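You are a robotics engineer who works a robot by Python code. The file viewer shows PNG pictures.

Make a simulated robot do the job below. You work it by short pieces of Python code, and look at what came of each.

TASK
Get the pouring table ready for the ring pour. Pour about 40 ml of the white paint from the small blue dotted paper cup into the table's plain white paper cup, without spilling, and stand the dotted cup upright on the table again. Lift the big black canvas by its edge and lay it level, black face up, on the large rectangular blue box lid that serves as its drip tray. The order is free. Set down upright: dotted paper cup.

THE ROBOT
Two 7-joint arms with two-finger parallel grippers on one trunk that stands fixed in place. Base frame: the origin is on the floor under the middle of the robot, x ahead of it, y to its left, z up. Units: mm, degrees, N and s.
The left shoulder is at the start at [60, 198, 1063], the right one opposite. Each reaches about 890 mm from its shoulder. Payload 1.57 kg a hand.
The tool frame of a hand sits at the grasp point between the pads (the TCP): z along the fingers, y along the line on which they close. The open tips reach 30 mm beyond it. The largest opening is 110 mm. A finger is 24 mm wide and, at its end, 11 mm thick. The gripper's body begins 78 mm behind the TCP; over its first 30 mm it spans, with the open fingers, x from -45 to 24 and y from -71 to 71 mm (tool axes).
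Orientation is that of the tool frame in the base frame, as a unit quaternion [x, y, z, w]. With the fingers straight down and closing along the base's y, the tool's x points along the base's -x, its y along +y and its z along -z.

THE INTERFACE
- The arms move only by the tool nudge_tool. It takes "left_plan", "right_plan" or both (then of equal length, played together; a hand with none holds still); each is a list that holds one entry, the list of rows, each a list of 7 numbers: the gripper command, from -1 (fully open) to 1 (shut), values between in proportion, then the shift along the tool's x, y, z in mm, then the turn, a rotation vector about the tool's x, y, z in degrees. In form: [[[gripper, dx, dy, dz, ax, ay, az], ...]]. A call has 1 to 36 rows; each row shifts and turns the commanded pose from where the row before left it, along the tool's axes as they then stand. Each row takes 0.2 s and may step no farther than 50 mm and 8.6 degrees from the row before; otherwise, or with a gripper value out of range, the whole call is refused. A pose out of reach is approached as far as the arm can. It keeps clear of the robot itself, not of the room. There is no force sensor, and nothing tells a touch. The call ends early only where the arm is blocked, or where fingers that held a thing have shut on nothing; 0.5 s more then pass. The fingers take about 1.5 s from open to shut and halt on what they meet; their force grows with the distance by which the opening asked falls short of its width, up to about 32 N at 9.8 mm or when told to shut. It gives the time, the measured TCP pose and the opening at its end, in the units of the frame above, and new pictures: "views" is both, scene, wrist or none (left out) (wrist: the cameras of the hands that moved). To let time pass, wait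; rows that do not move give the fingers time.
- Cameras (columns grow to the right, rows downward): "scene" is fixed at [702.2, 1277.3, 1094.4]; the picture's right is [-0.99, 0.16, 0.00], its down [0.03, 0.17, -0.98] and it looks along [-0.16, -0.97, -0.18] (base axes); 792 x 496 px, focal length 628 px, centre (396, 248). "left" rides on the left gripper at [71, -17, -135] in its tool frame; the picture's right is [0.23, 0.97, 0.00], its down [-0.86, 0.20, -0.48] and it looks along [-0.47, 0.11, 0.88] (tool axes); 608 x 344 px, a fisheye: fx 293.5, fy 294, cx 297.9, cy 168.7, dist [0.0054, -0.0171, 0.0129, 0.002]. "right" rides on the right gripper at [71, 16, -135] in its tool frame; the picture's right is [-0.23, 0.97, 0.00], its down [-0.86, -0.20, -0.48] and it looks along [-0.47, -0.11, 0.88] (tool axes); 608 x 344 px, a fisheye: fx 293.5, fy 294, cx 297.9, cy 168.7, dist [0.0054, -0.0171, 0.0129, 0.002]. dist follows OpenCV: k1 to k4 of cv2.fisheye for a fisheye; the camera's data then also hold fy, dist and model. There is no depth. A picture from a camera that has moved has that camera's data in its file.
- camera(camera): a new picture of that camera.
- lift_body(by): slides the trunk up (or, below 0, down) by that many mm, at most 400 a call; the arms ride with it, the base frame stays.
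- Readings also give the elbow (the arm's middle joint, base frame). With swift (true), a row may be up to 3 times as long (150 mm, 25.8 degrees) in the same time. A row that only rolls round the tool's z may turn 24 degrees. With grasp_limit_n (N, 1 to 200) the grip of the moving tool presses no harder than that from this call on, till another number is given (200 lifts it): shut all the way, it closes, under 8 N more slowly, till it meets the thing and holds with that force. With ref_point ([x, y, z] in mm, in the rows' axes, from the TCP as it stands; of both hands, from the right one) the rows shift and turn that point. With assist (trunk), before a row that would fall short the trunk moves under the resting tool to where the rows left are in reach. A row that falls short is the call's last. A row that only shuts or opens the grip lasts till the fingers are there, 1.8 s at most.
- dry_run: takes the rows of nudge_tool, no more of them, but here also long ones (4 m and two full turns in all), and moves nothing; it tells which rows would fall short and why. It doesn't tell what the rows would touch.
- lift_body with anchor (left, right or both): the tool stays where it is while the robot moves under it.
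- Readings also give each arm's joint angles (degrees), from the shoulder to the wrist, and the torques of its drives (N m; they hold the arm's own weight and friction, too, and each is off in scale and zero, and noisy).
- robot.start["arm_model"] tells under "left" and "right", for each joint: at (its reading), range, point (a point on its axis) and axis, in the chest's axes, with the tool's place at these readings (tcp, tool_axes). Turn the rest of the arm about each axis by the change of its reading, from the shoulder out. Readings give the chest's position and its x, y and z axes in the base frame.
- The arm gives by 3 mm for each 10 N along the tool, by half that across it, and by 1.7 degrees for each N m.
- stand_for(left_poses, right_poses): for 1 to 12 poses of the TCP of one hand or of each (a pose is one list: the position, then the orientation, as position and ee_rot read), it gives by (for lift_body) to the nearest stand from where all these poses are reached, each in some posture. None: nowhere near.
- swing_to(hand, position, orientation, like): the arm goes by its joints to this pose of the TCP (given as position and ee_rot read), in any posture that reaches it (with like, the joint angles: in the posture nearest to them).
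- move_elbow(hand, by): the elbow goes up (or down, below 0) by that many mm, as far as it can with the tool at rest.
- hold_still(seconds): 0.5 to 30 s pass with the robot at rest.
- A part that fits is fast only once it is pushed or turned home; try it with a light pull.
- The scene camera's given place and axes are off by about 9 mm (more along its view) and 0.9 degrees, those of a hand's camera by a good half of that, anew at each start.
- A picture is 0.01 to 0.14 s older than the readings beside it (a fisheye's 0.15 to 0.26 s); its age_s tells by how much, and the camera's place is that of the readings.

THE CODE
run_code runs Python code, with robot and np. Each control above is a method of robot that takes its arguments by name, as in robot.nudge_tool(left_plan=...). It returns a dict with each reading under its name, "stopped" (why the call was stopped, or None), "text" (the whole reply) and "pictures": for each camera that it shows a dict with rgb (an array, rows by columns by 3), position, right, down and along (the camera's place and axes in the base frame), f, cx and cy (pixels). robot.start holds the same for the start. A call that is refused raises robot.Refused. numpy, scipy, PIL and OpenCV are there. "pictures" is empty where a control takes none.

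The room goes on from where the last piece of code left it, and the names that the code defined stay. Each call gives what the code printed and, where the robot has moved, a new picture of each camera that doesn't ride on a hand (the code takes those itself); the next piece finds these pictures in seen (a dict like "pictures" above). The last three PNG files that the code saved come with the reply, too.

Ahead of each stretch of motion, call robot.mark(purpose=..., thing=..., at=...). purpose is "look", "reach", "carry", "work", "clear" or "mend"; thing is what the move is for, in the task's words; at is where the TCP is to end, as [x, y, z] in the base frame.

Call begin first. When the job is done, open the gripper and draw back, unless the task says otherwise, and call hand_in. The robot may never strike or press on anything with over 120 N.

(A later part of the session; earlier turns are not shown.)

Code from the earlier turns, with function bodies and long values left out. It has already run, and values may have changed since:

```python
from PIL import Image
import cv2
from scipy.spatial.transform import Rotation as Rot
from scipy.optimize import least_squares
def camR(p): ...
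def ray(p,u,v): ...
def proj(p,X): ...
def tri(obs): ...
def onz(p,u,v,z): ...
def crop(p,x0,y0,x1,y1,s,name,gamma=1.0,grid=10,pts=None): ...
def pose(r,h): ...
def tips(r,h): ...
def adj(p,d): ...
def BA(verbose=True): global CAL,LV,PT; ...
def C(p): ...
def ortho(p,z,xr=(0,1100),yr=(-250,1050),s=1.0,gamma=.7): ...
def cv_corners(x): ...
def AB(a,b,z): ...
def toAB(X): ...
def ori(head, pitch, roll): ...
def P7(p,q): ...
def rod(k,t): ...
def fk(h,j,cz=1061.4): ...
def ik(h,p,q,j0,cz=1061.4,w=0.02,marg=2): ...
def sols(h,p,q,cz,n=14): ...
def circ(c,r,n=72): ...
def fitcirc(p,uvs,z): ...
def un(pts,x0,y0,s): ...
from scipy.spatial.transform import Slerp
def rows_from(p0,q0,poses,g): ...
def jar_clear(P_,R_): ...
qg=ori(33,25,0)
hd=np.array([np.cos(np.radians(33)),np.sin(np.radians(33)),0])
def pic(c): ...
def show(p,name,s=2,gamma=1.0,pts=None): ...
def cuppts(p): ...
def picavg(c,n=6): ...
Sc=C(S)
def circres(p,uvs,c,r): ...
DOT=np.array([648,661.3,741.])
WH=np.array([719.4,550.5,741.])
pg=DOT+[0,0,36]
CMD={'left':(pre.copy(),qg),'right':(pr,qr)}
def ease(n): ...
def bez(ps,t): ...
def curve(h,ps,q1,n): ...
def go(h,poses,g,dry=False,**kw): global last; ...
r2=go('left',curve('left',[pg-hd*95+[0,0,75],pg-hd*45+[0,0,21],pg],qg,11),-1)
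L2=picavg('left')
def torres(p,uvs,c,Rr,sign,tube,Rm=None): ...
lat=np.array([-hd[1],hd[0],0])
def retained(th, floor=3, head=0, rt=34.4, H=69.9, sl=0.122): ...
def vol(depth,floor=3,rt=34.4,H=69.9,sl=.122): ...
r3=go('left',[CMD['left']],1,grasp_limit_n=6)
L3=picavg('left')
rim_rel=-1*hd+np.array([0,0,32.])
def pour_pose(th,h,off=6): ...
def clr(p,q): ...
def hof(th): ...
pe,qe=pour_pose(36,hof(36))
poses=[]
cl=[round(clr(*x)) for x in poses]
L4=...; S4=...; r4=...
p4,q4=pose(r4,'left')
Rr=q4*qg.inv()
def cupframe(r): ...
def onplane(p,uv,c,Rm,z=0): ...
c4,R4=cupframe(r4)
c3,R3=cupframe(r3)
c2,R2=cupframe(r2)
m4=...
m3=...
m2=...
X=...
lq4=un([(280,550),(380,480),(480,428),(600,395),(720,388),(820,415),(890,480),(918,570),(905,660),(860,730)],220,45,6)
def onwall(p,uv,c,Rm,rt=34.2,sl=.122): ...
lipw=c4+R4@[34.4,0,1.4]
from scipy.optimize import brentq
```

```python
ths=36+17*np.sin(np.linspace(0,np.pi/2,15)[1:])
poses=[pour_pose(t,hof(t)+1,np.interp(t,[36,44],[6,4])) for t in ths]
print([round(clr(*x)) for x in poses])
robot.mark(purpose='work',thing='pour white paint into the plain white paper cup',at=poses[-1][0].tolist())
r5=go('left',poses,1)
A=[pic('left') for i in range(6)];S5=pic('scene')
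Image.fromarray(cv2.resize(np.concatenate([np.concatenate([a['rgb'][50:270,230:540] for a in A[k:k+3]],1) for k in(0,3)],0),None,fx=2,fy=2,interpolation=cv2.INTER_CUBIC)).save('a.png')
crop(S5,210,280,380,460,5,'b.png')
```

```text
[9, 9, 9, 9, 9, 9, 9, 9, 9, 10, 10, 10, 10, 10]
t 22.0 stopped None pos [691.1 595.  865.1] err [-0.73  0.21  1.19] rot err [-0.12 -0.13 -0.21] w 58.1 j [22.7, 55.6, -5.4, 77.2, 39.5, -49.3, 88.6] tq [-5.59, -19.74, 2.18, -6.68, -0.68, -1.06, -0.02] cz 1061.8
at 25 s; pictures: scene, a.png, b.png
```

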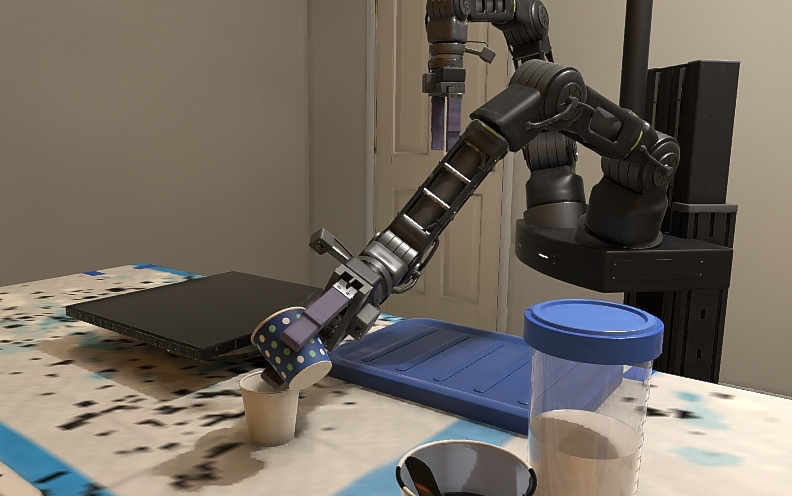

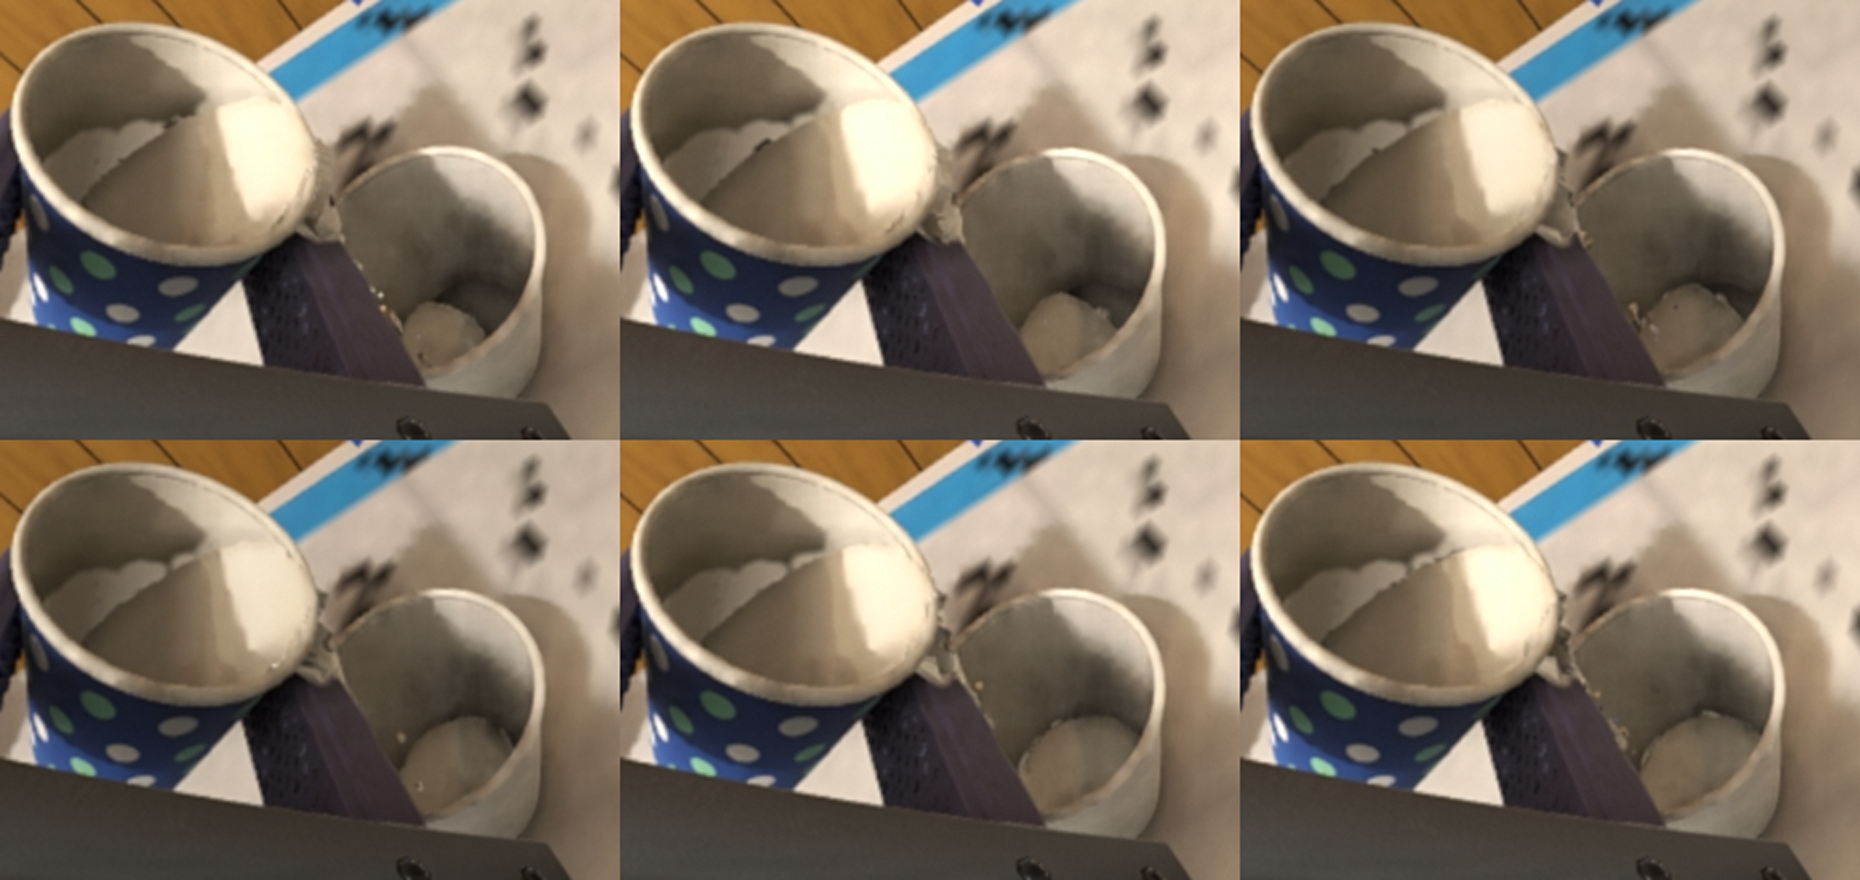

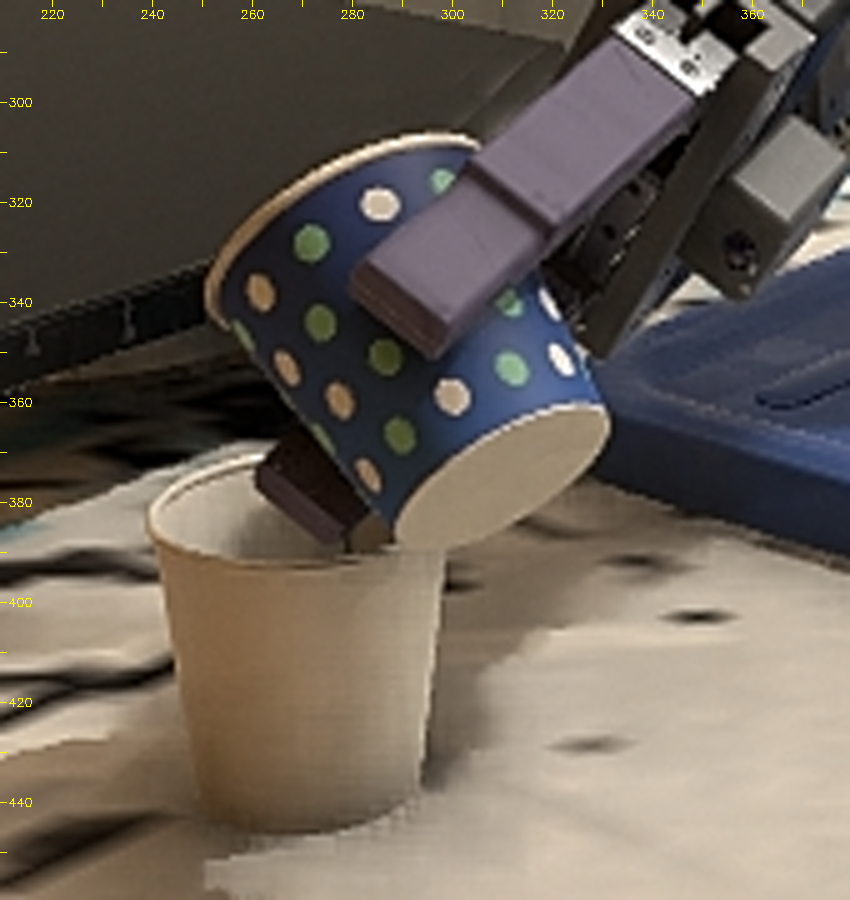

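```python
L6=pic('left');S6=seen['scene'];S6['cam']='scene'
c5,R5=cupframe(r5);lipw=c5+R5@[33,0,1.4]
crop(L6,340,95,520,260,7,'a.png',.8,pts=proj(C(L6),np.concatenate([circ(WH+[0,0,69.4],35.2)]+[circ(WH+[0,0,k],25.9+.115*k,48) for k in (2,10,20)]+[[lipw-[0,0,k] for k in range(0,115,5)]])))
crop(S6,210,340,340,480,7,'b.png')
```

```text
at 28 s; pictures: a.png, b.png
```

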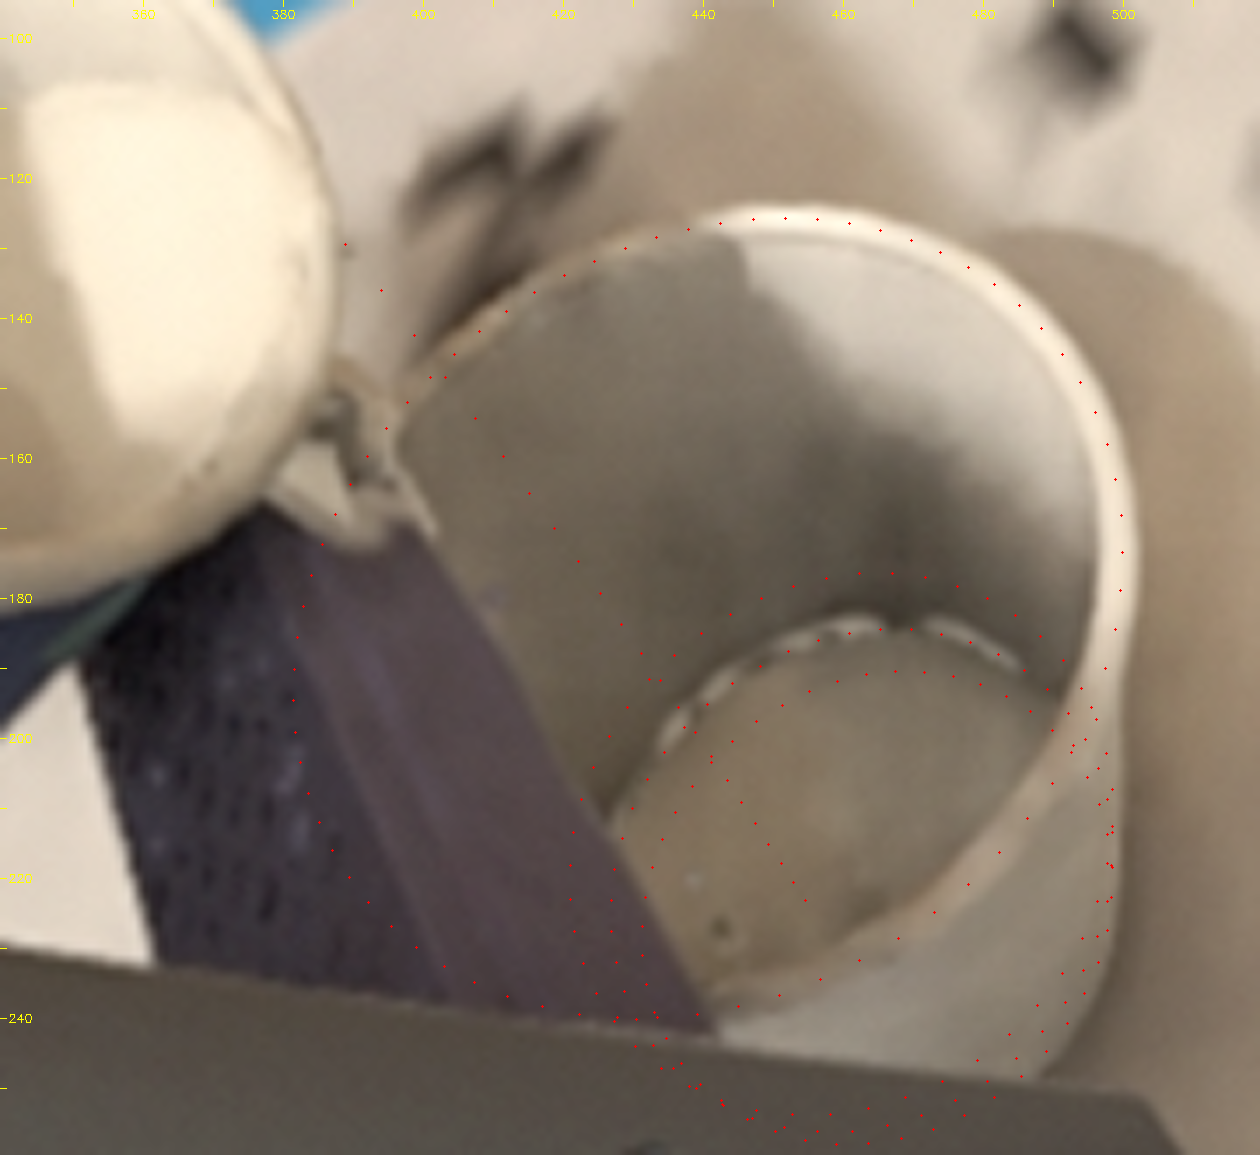

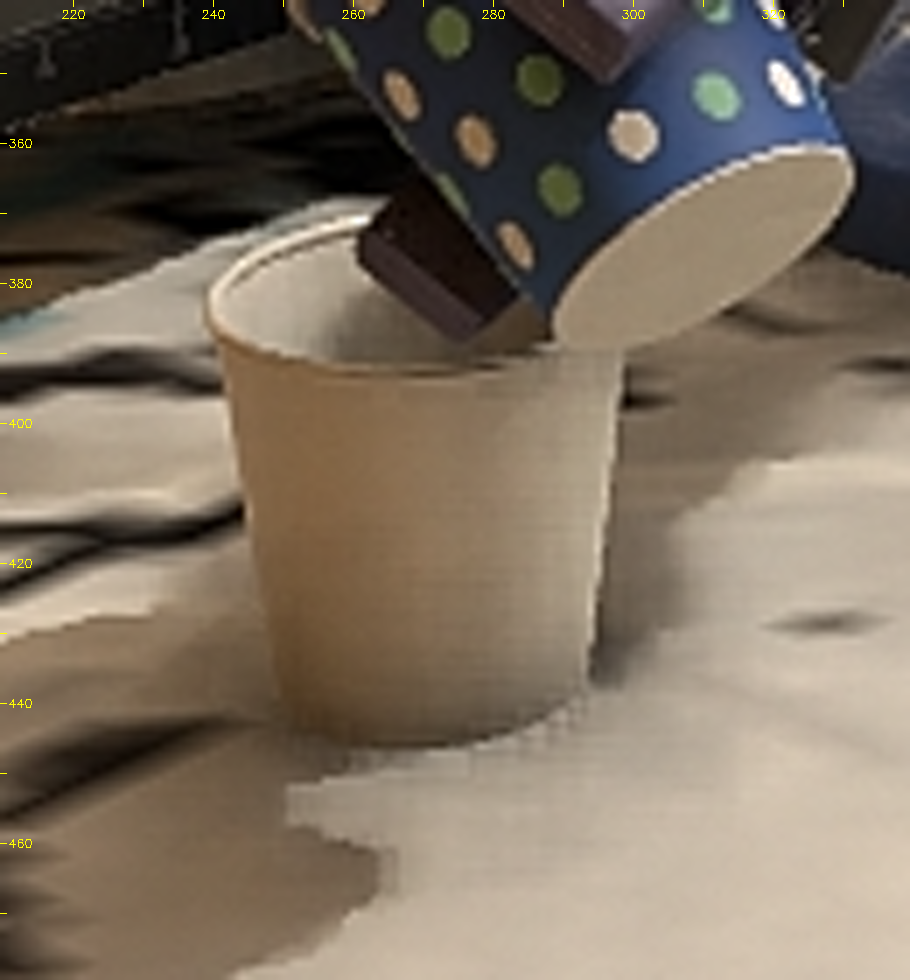

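```python
def pp2(th,h,off,back=0):
    p,q=pour_pose(th,h,off);return p-hd*back,q
def unwrap(p,c=None,az=(-100,100),hs=(-2,72)):
    c=WH if c is None else c
    pc=C(p);v=c-pc['position'];a0=np.arctan2(v[1],v[0])
    a=a0-np.radians(np.linspace(*az,500));h=np.arange(hs[1],hs[0],-.1)
    Hh,Aa=np.meshgrid(h,a,indexing='ij');rr=25.9+.115*Hh
    X=np.stack([c[0]+rr*np.cos(Aa),c[1]+rr*np.sin(Aa),c[2]+Hh],-1)
    uv=proj(pc,X.reshape(-1,3)).astype(np.float32).reshape(*Hh.shape,2)
    im=cv2.remap(p['rgb'],uv[...,0],uv[...,1],cv2.INTER_CUBIC);im=np.clip(im*1.3,0,255).astype(np.uint8)
    for k in range(0,hs[1],2):
        y=int((hs[1]-k)*10)
        for x in(0,120,245,370,490): cv2.line(im,(x,y),(x+(10 if k%10==0 else 4),y),(255,0,0),1)
        if k%10==0: cv2.putText(im,str(k),(14,y+4),0,.45,(255,0,0))
    return im
def wvol(h,fl=1.5):
    z=np.linspace(fl,h,100);return np.trapezoid(np.pi*(25.9+.115*z)**2,z)/1000
print([(h,round(float(wvol(h)),1)) for h in range(6,26,2)])
poses=[pp2(53+5*t,hof(53)+1+0*t,4-16*min(1,t*1.3),5*t) for t in ease(7)]
cl=[round(clr(*x)) for x in poses];print(cl)
assert min(cl)>=6
r7=go('left',poses,1)
A=[pic('left') for i in range(6)]
Image.fromarray(cv2.resize(np.concatenate([np.concatenate([a['rgb'][50:270,230:540] for a in A[k:k+3]],1) for k in(0,3)],0),None,fx=2,fy=2,interpolation=cv2.INTER_CUBIC)).save('a.png')
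Image.fromarray(np.concatenate([unwrap(x) for x in (L4,L6,A[-1])],1)).save('b.png')
```

```text
[(6, 9.8), (8, 14.3), (10, 18.8), (12, 23.5), (14, 28.2), (16, 33.0), (18, 37.9), (20, 42.8), (22, 47.9), (24, 53.0)]
[10, 9, 9, 8, 8, 9, 9]
t 32.7 stopped None pos [696.7 578.8 867.2] err [-0.15  0.92 -0.88] rot err [ 0.01 -0.14  0.1 ] w 58.1 j [20.0, 57.0, -6.3, 76.7, 41.8, -53.0, 83.7] tq [-6.33, -19.19, 1.75, -7.17, -0.87, -1.21, 0.07] cz 1061.8
at 35 s; pictures: scene, a.png, b.png
```

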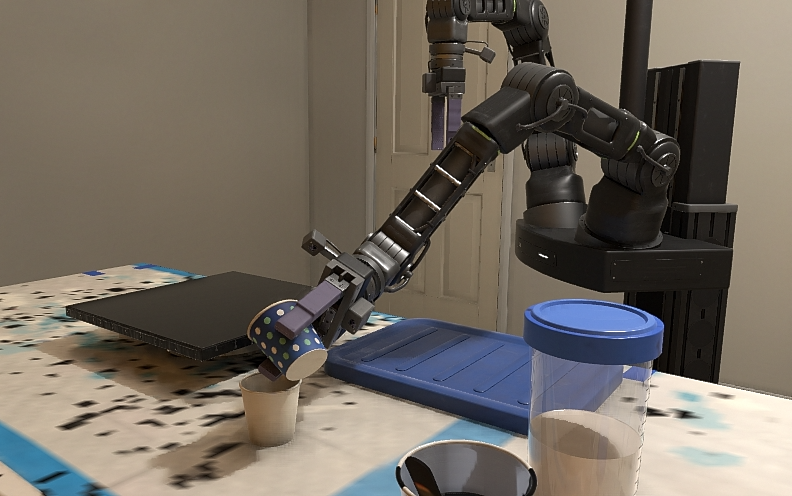

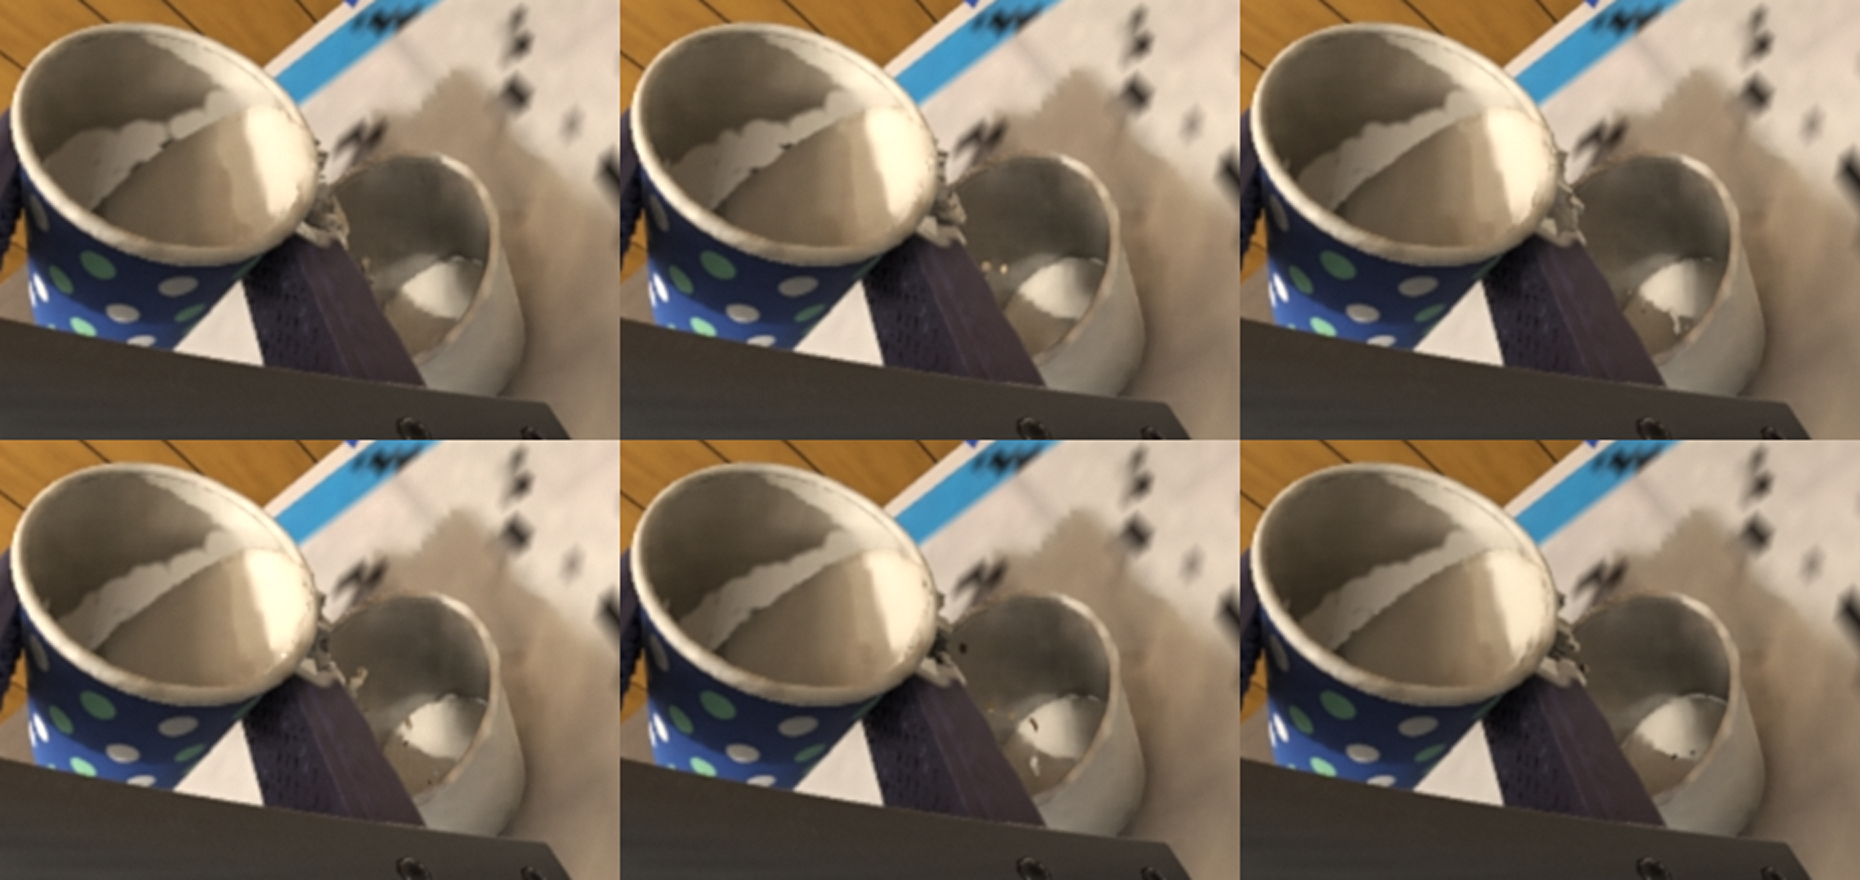

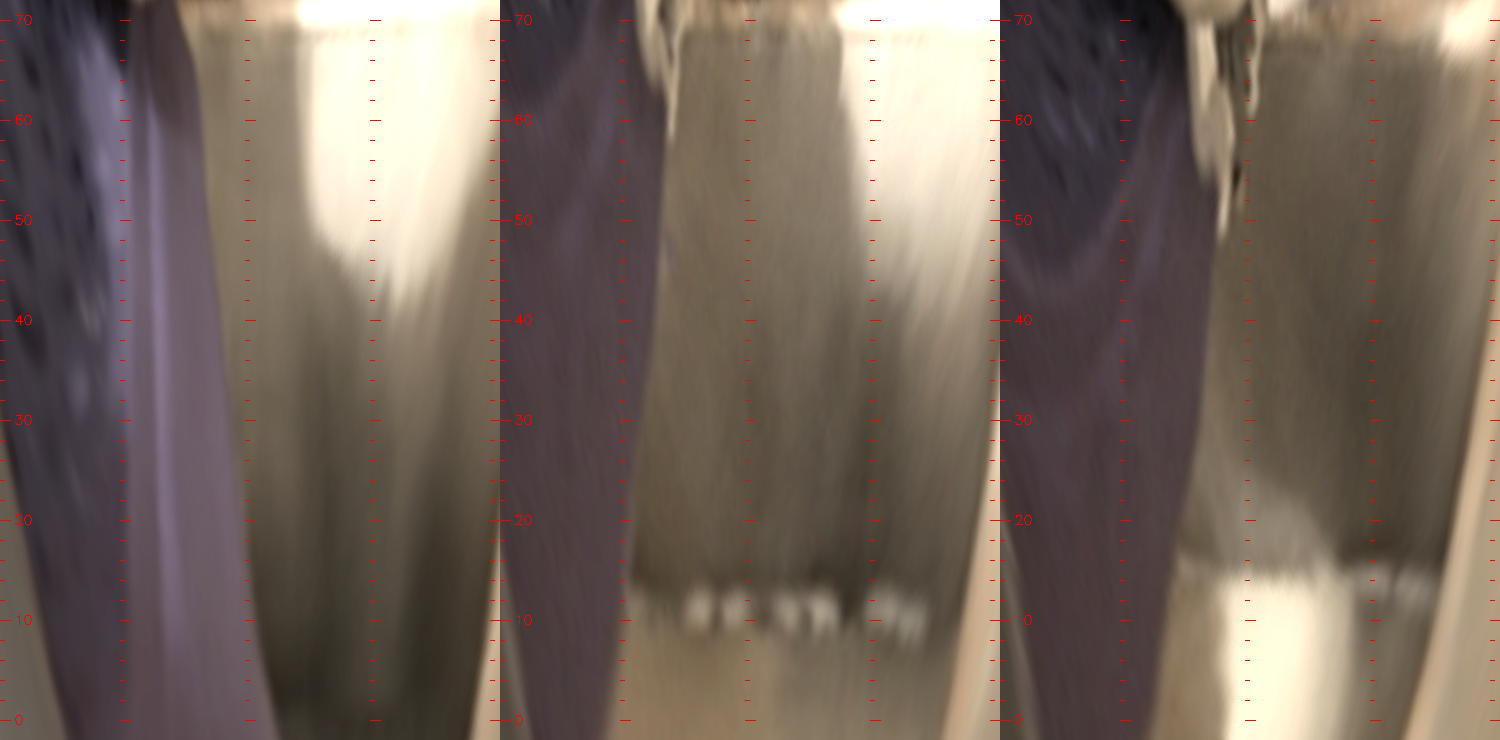

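```python
L8=pic('left')
crop(L8,370,110,510,250,8,'a.png',.8,pts=proj(C(L8),np.concatenate([circ(WH+[0,0,69.4],35.2)]+[circ(WH+[0,0,k],25.9+.115*k,48) for k in (19,)])))
Image.fromarray(np.concatenate([unwrap(x) for x in (A[1],A[-1],L8)],1)).save('b.png')
crop(L8,220,45,410,200,5,'c.png',1.0)
```

```text
at 38 s; pictures: a.png, b.png, c.png
```

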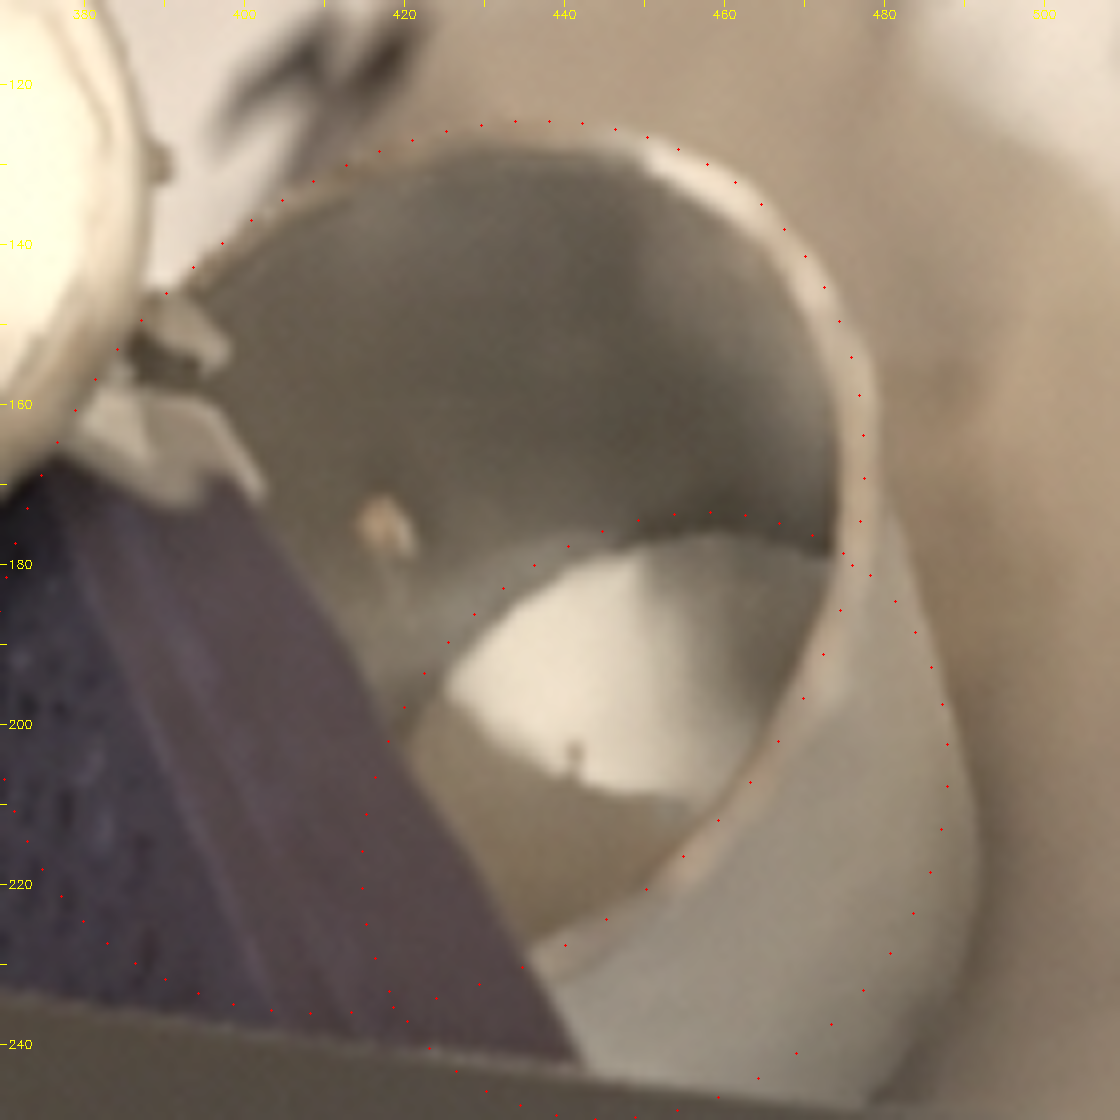

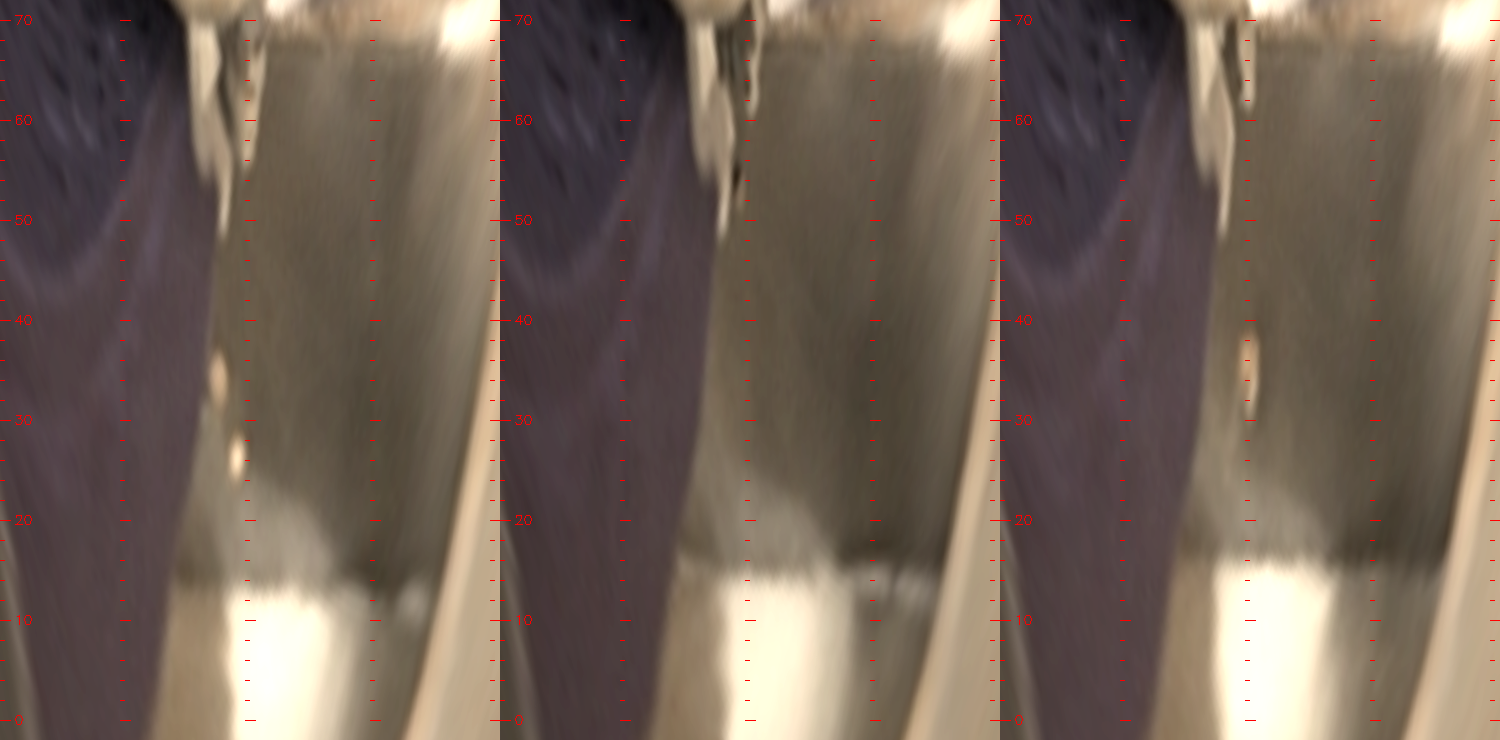

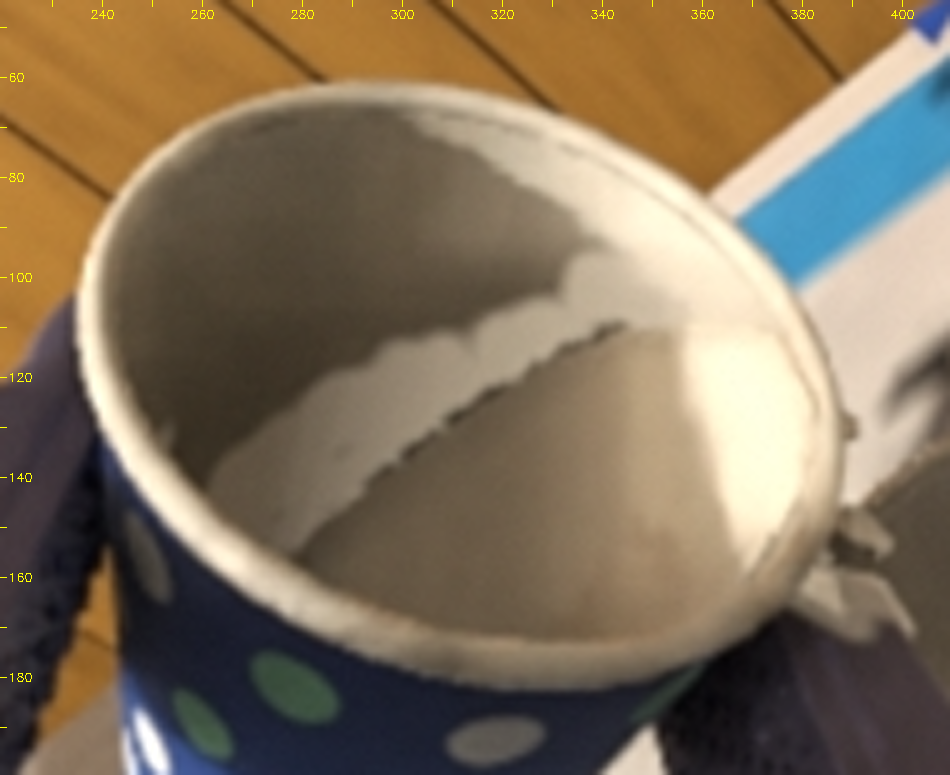

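```python
L9=pic('left')
wm=un([(230,252),(330,183),(450,140),(560,133),(690,168),(790,255),(855,400),(855,560),(810,710),(720,845),(570,950)],370,110,8)
s=least_squares(lambda x:torres(L8,wm,np.array([x[0],x[1],810.4]),35.2,0,0),[719,550],diff_step=1e-5);wc=np.array([*s.x,741]);print(wc,np.abs(s.fun).max())
le=un([(412,745),(445,688),(510,612),(580,568),(650,544),(730,535),(820,555)],370,110,8)
print([round(float(onwall(L8,uv,wc,np.eye(3),25.9,.115)[2]),1) for uv in le])
c7,R7=cupframe(r7);lipw=c7+R7@[34.4,0,1.4]
lq=un([(300,552),(380,475),(480,402),(560,355),(625,325)],220,45,5)
hh=[round(float((c7+R7@onwall(L8,uv,c7,R7))[2]-lipw[2]),1) for uv in lq];th=np.degrees(np.arccos(R7[2,2]));print(th,hh,vol(31,1.5)-retained(th,1.5,np.mean(hh)))
Image.fromarray(np.concatenate([unwrap(x,wc) for x in (L8,L9)],1)).save('b.png')
```

```text
[718.25 550.14 741.  ] 0.4955937937202248
[16.1, 16.3, 17.0, 16.9, 16.9, 17.3, 18.3]
57.93215164957522 [2.7, 3.8, 4.1, 4.2, 4.1] 31.622631295534333
at 41 s; pictures: b.png
```

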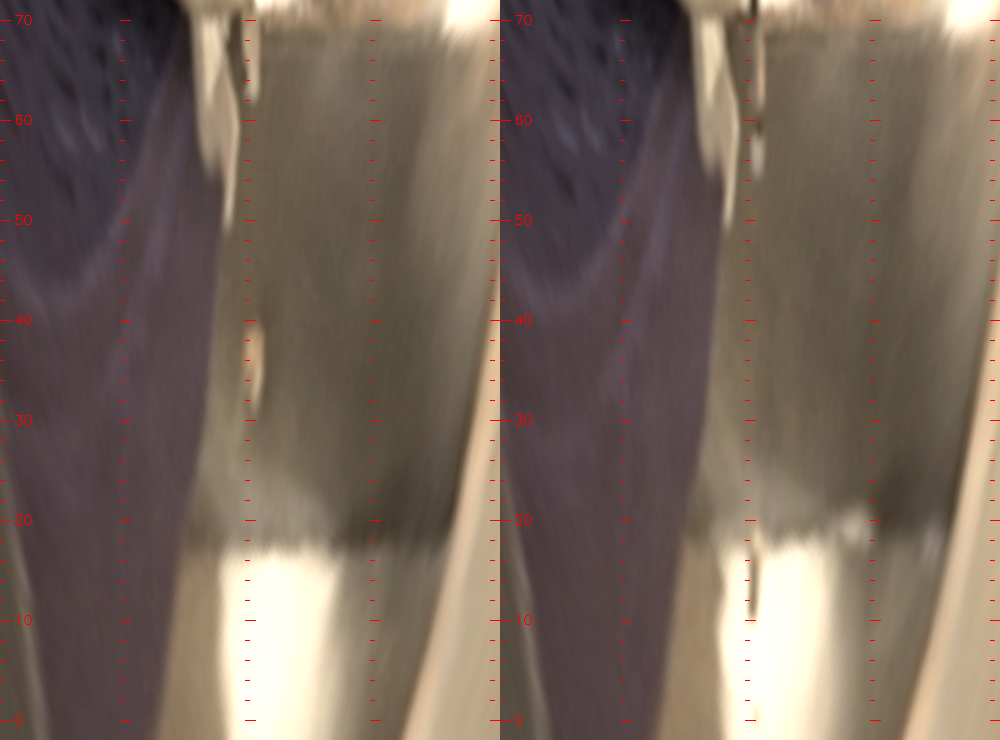

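```python
h0=hof(53)+1
poses=[pp2(58.5,h0,-12,5),pp2(59,h0,-12,5)]+[pp2(59,h0,-12,5)]*11
for t in ease(13):
    th=59-54*t;poses.append(pp2(th,np.interp(th,[5,20,30,44,59],[80,72,64,53,h0]),-12+10*t,5))
cl=[round(clr(*x)) for x in poses];print(cl);assert min(cl)>=6
r10=go('left',poses,1)
A=[pic('left') for i in range(4)];S10=pic('scene')
show(A[-1],'a.png');crop(S10,200,260,380,470,5,'b.png')
```

```text
[9, 10, 10, 10, 10, 10, 10, 10, 10, 10, 10, 10, 10, 9, 9, 8, 8, 10, 9, 8, 9, 11, 11, 12, 12, 12]
t 49.5 stopped None pos [697.2 578.6 862.7] err [ 1.02 -0.31  0.86] rot err [0.   0.05 0.02] w 57.9 j [40.1, 47.9, 13.9, 83.1, 23.2, -31.6, 129.7] tq [-4.99, -18.48, 5.06, -6.5, -0.67, -0.96, 0.03] cz 1061.8
at 50 s; pictures: scene, a.png, b.png
```

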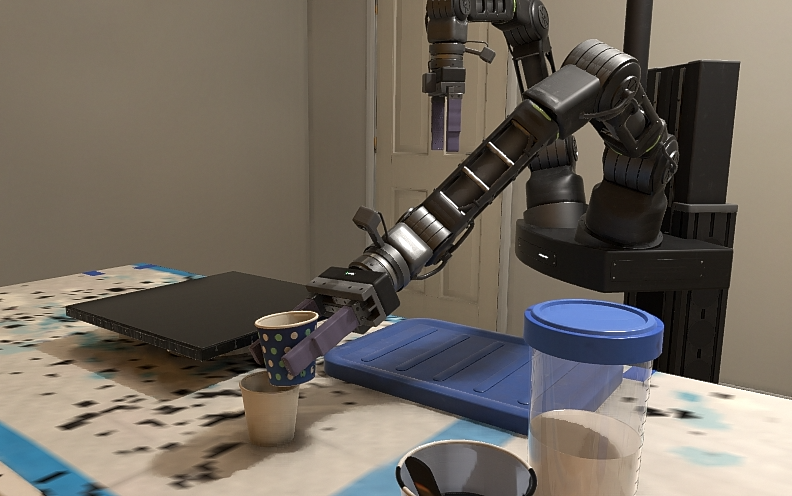

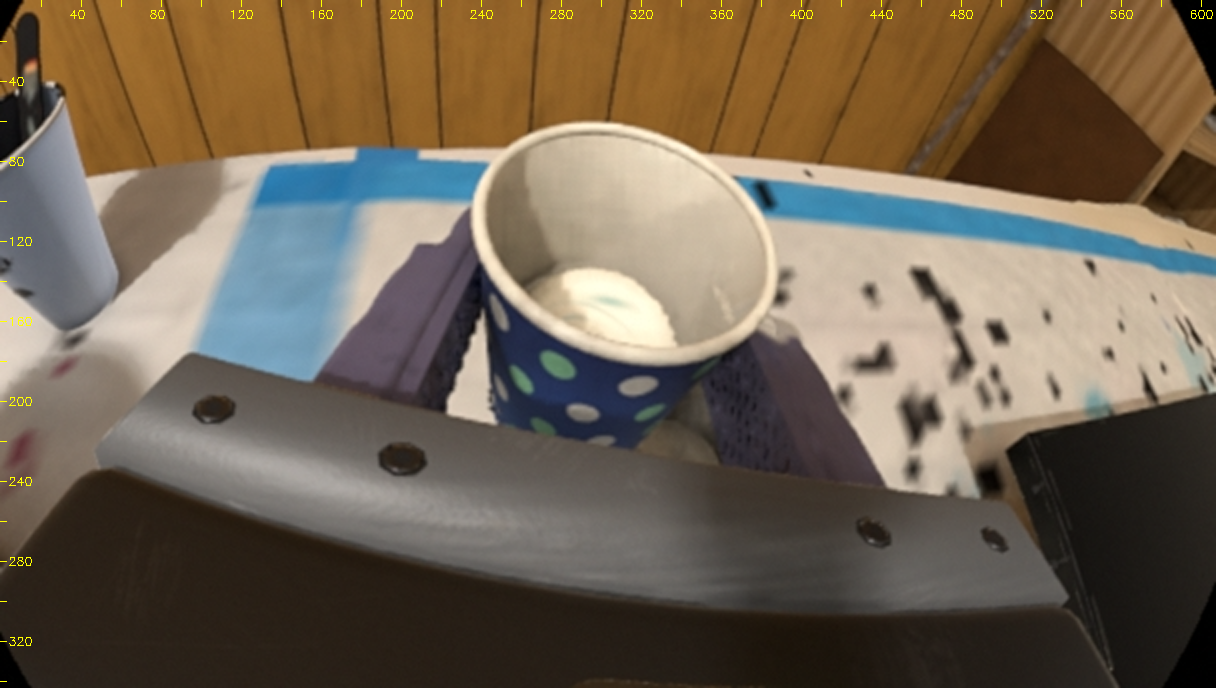

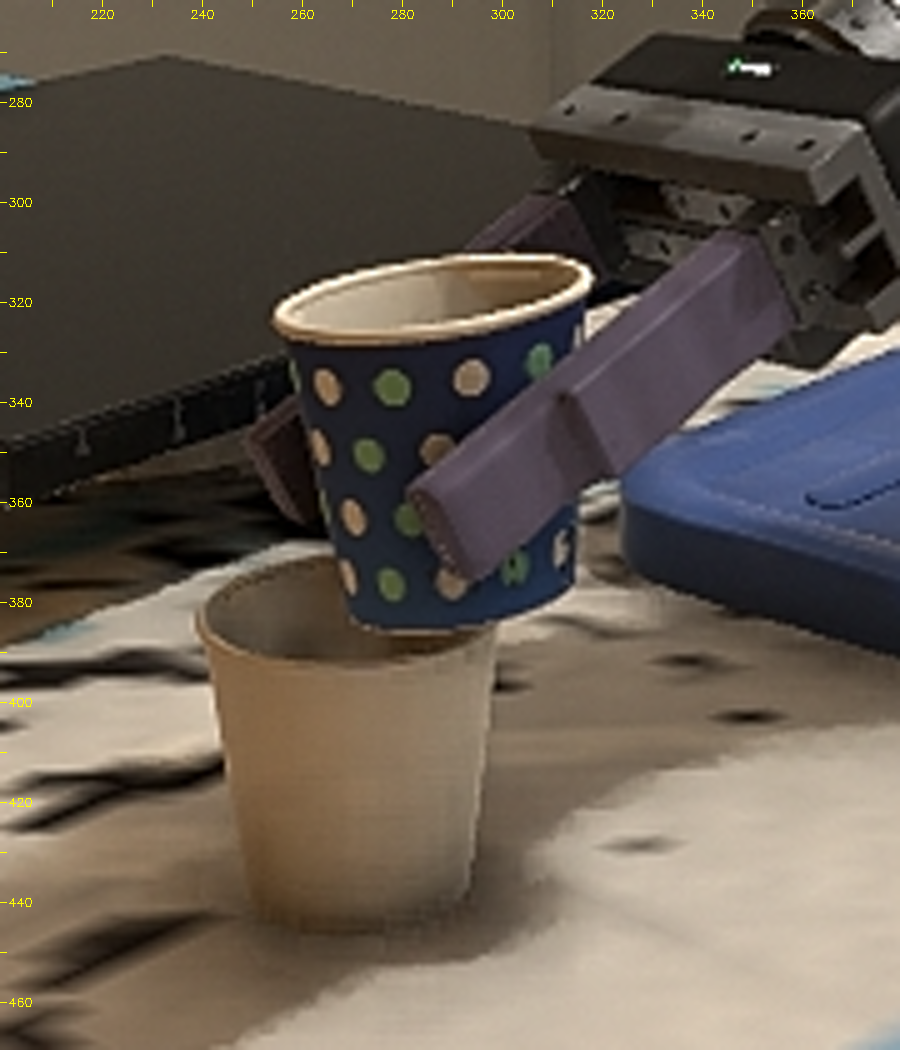

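```python
L10=picavg('left')
c10,R10=cupframe(r10)
crop(L10,250,110,380,240,9,'a.png',.9)
Image.fromarray(unwrap(L10)).save('b.png')
```

```text
at 50 s; pictures: a.png, b.png
```

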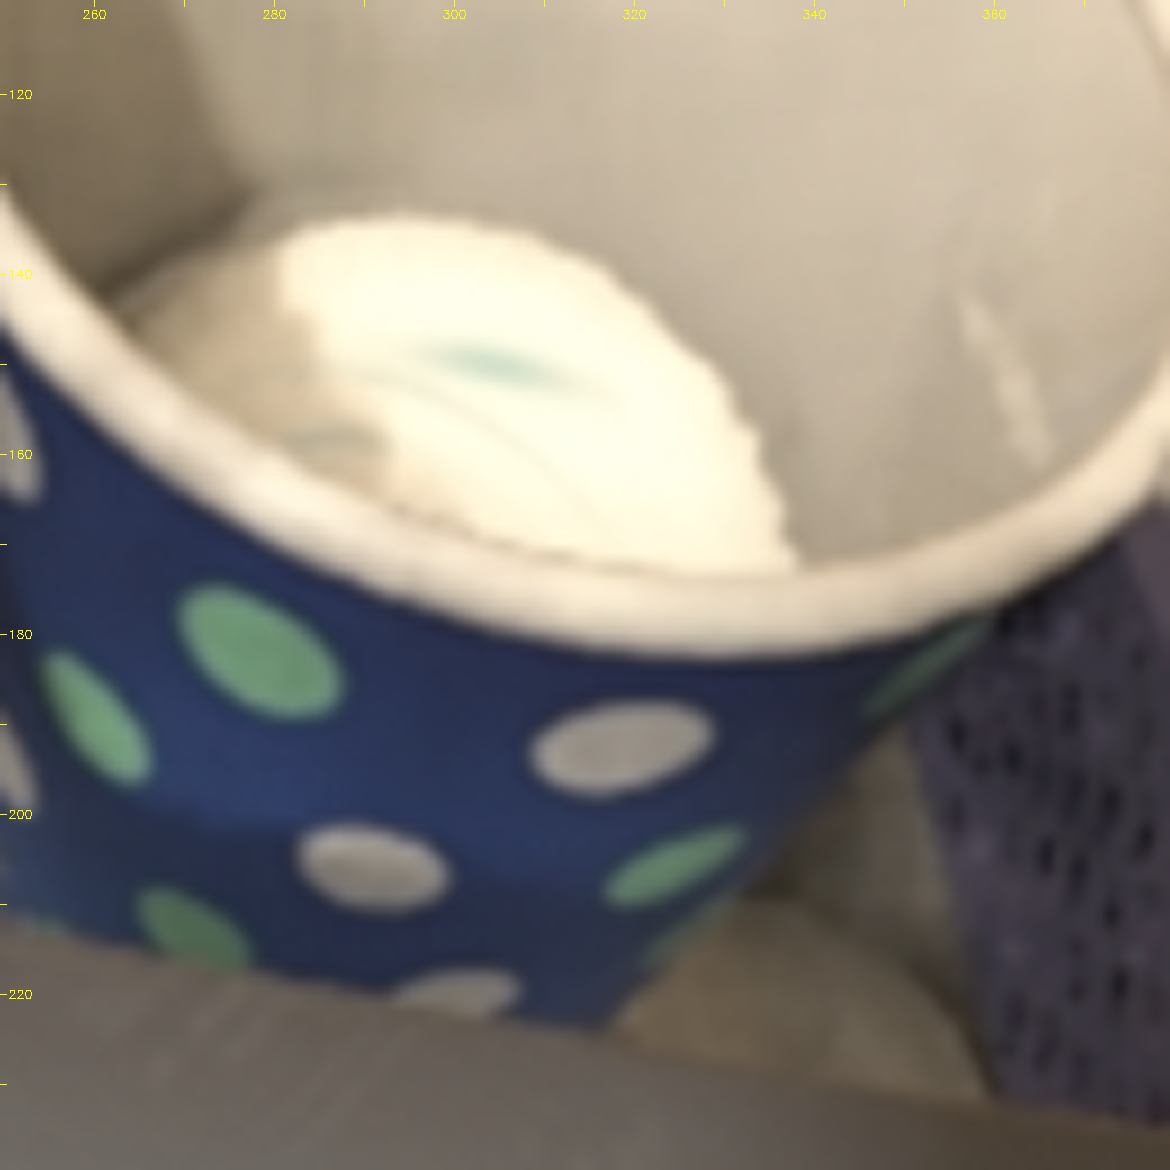

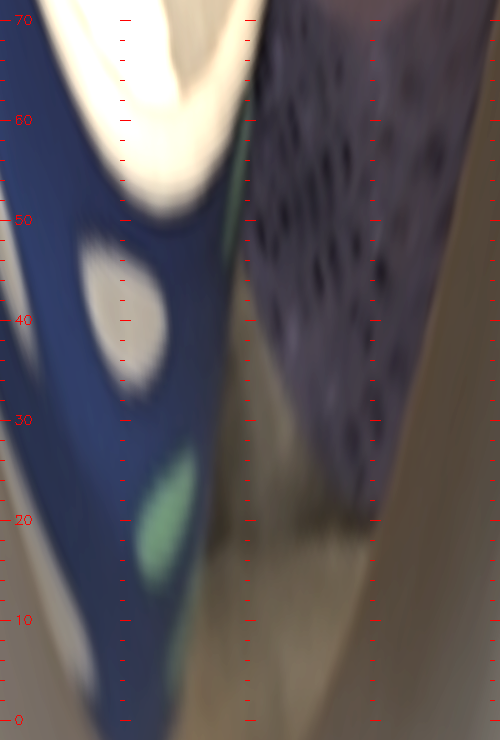

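```python
lq=un([(140,318),(200,265),(290,232),(400,213),(520,230),(620,280),(720,375),(770,480)],250,110,9)
for rt,sl in((34.2,.122),(33.0,.104),(32.4,.095)):
    X=np.array([onwall(L10,uv,c10+R10@[-.6,1.1,0],R10,rt,sl) for uv in lq]);d=-(X@R10.T)[:,2]/R10[2,2];print(rt,d,vol(31,1.5)-vol(np.median(d[1:6])+1.4,1.5))
```

```text
34.2 [54.67 51.7  50.27 48.65 48.13 48.78 50.34 52.84] 52.282552013136474
33.0 [54.43 51.41 49.98 48.34 47.8  48.44 49.98 52.46] 51.43643528289348
32.4 [54.3  51.26 49.82 48.18 47.64 48.27 49.79 52.26] 51.00113356454232
at 50 s; pictures: none, as the robot has not moved
```

```python
p0,q0=CMD['left'];sl=Slerp([0,1],Rot.concatenate([q0,qg]))
tt=np.linspace(0,1,16)[1:];tt=tt**3*(10-15*tt+6*tt*tt)
poses=[(bez([p0,(p0+pg)/2*[1,1,0]+[0,0,p0[2]+10],pg+[0,0,85],pg+[0,0,30],pg],t),sl(min(1,t*2.5))) for t in tt]
cl=[round(clr(*x)) for x in poses];print(cl);assert min(cl)>=8
robot.mark(purpose='carry',thing='small blue dotted paper cup',at=pg.tolist())
r11=go('left',poses,1)
L11=picavg('left',3);S11=pic('scene');show(L11,'a.png')
crop(S11,220,350,400,496,7,'b.png',pts=proj(Sc,circ(DOT,26.6)))
```

```text
[12, 13, 14, 15, 20, 31, 37, 41, 43, 46, 47, 48, 49, 50, 50]
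t 53.9 stopped None pos [648.7 662.6 778.3] err [0.7 1.3 1.3] rot err [-0.22  0.2  -0.34] w 57.9 j [58.5, 59.5, 24.3, 73.6, -4.3, -25.7, 144.8] tq [-4.51, -18.72, 5.26, -4.87, -0.31, -0.73, 0.0] cz 1062.6
at 54 s; pictures: scene, a.png, b.png
```

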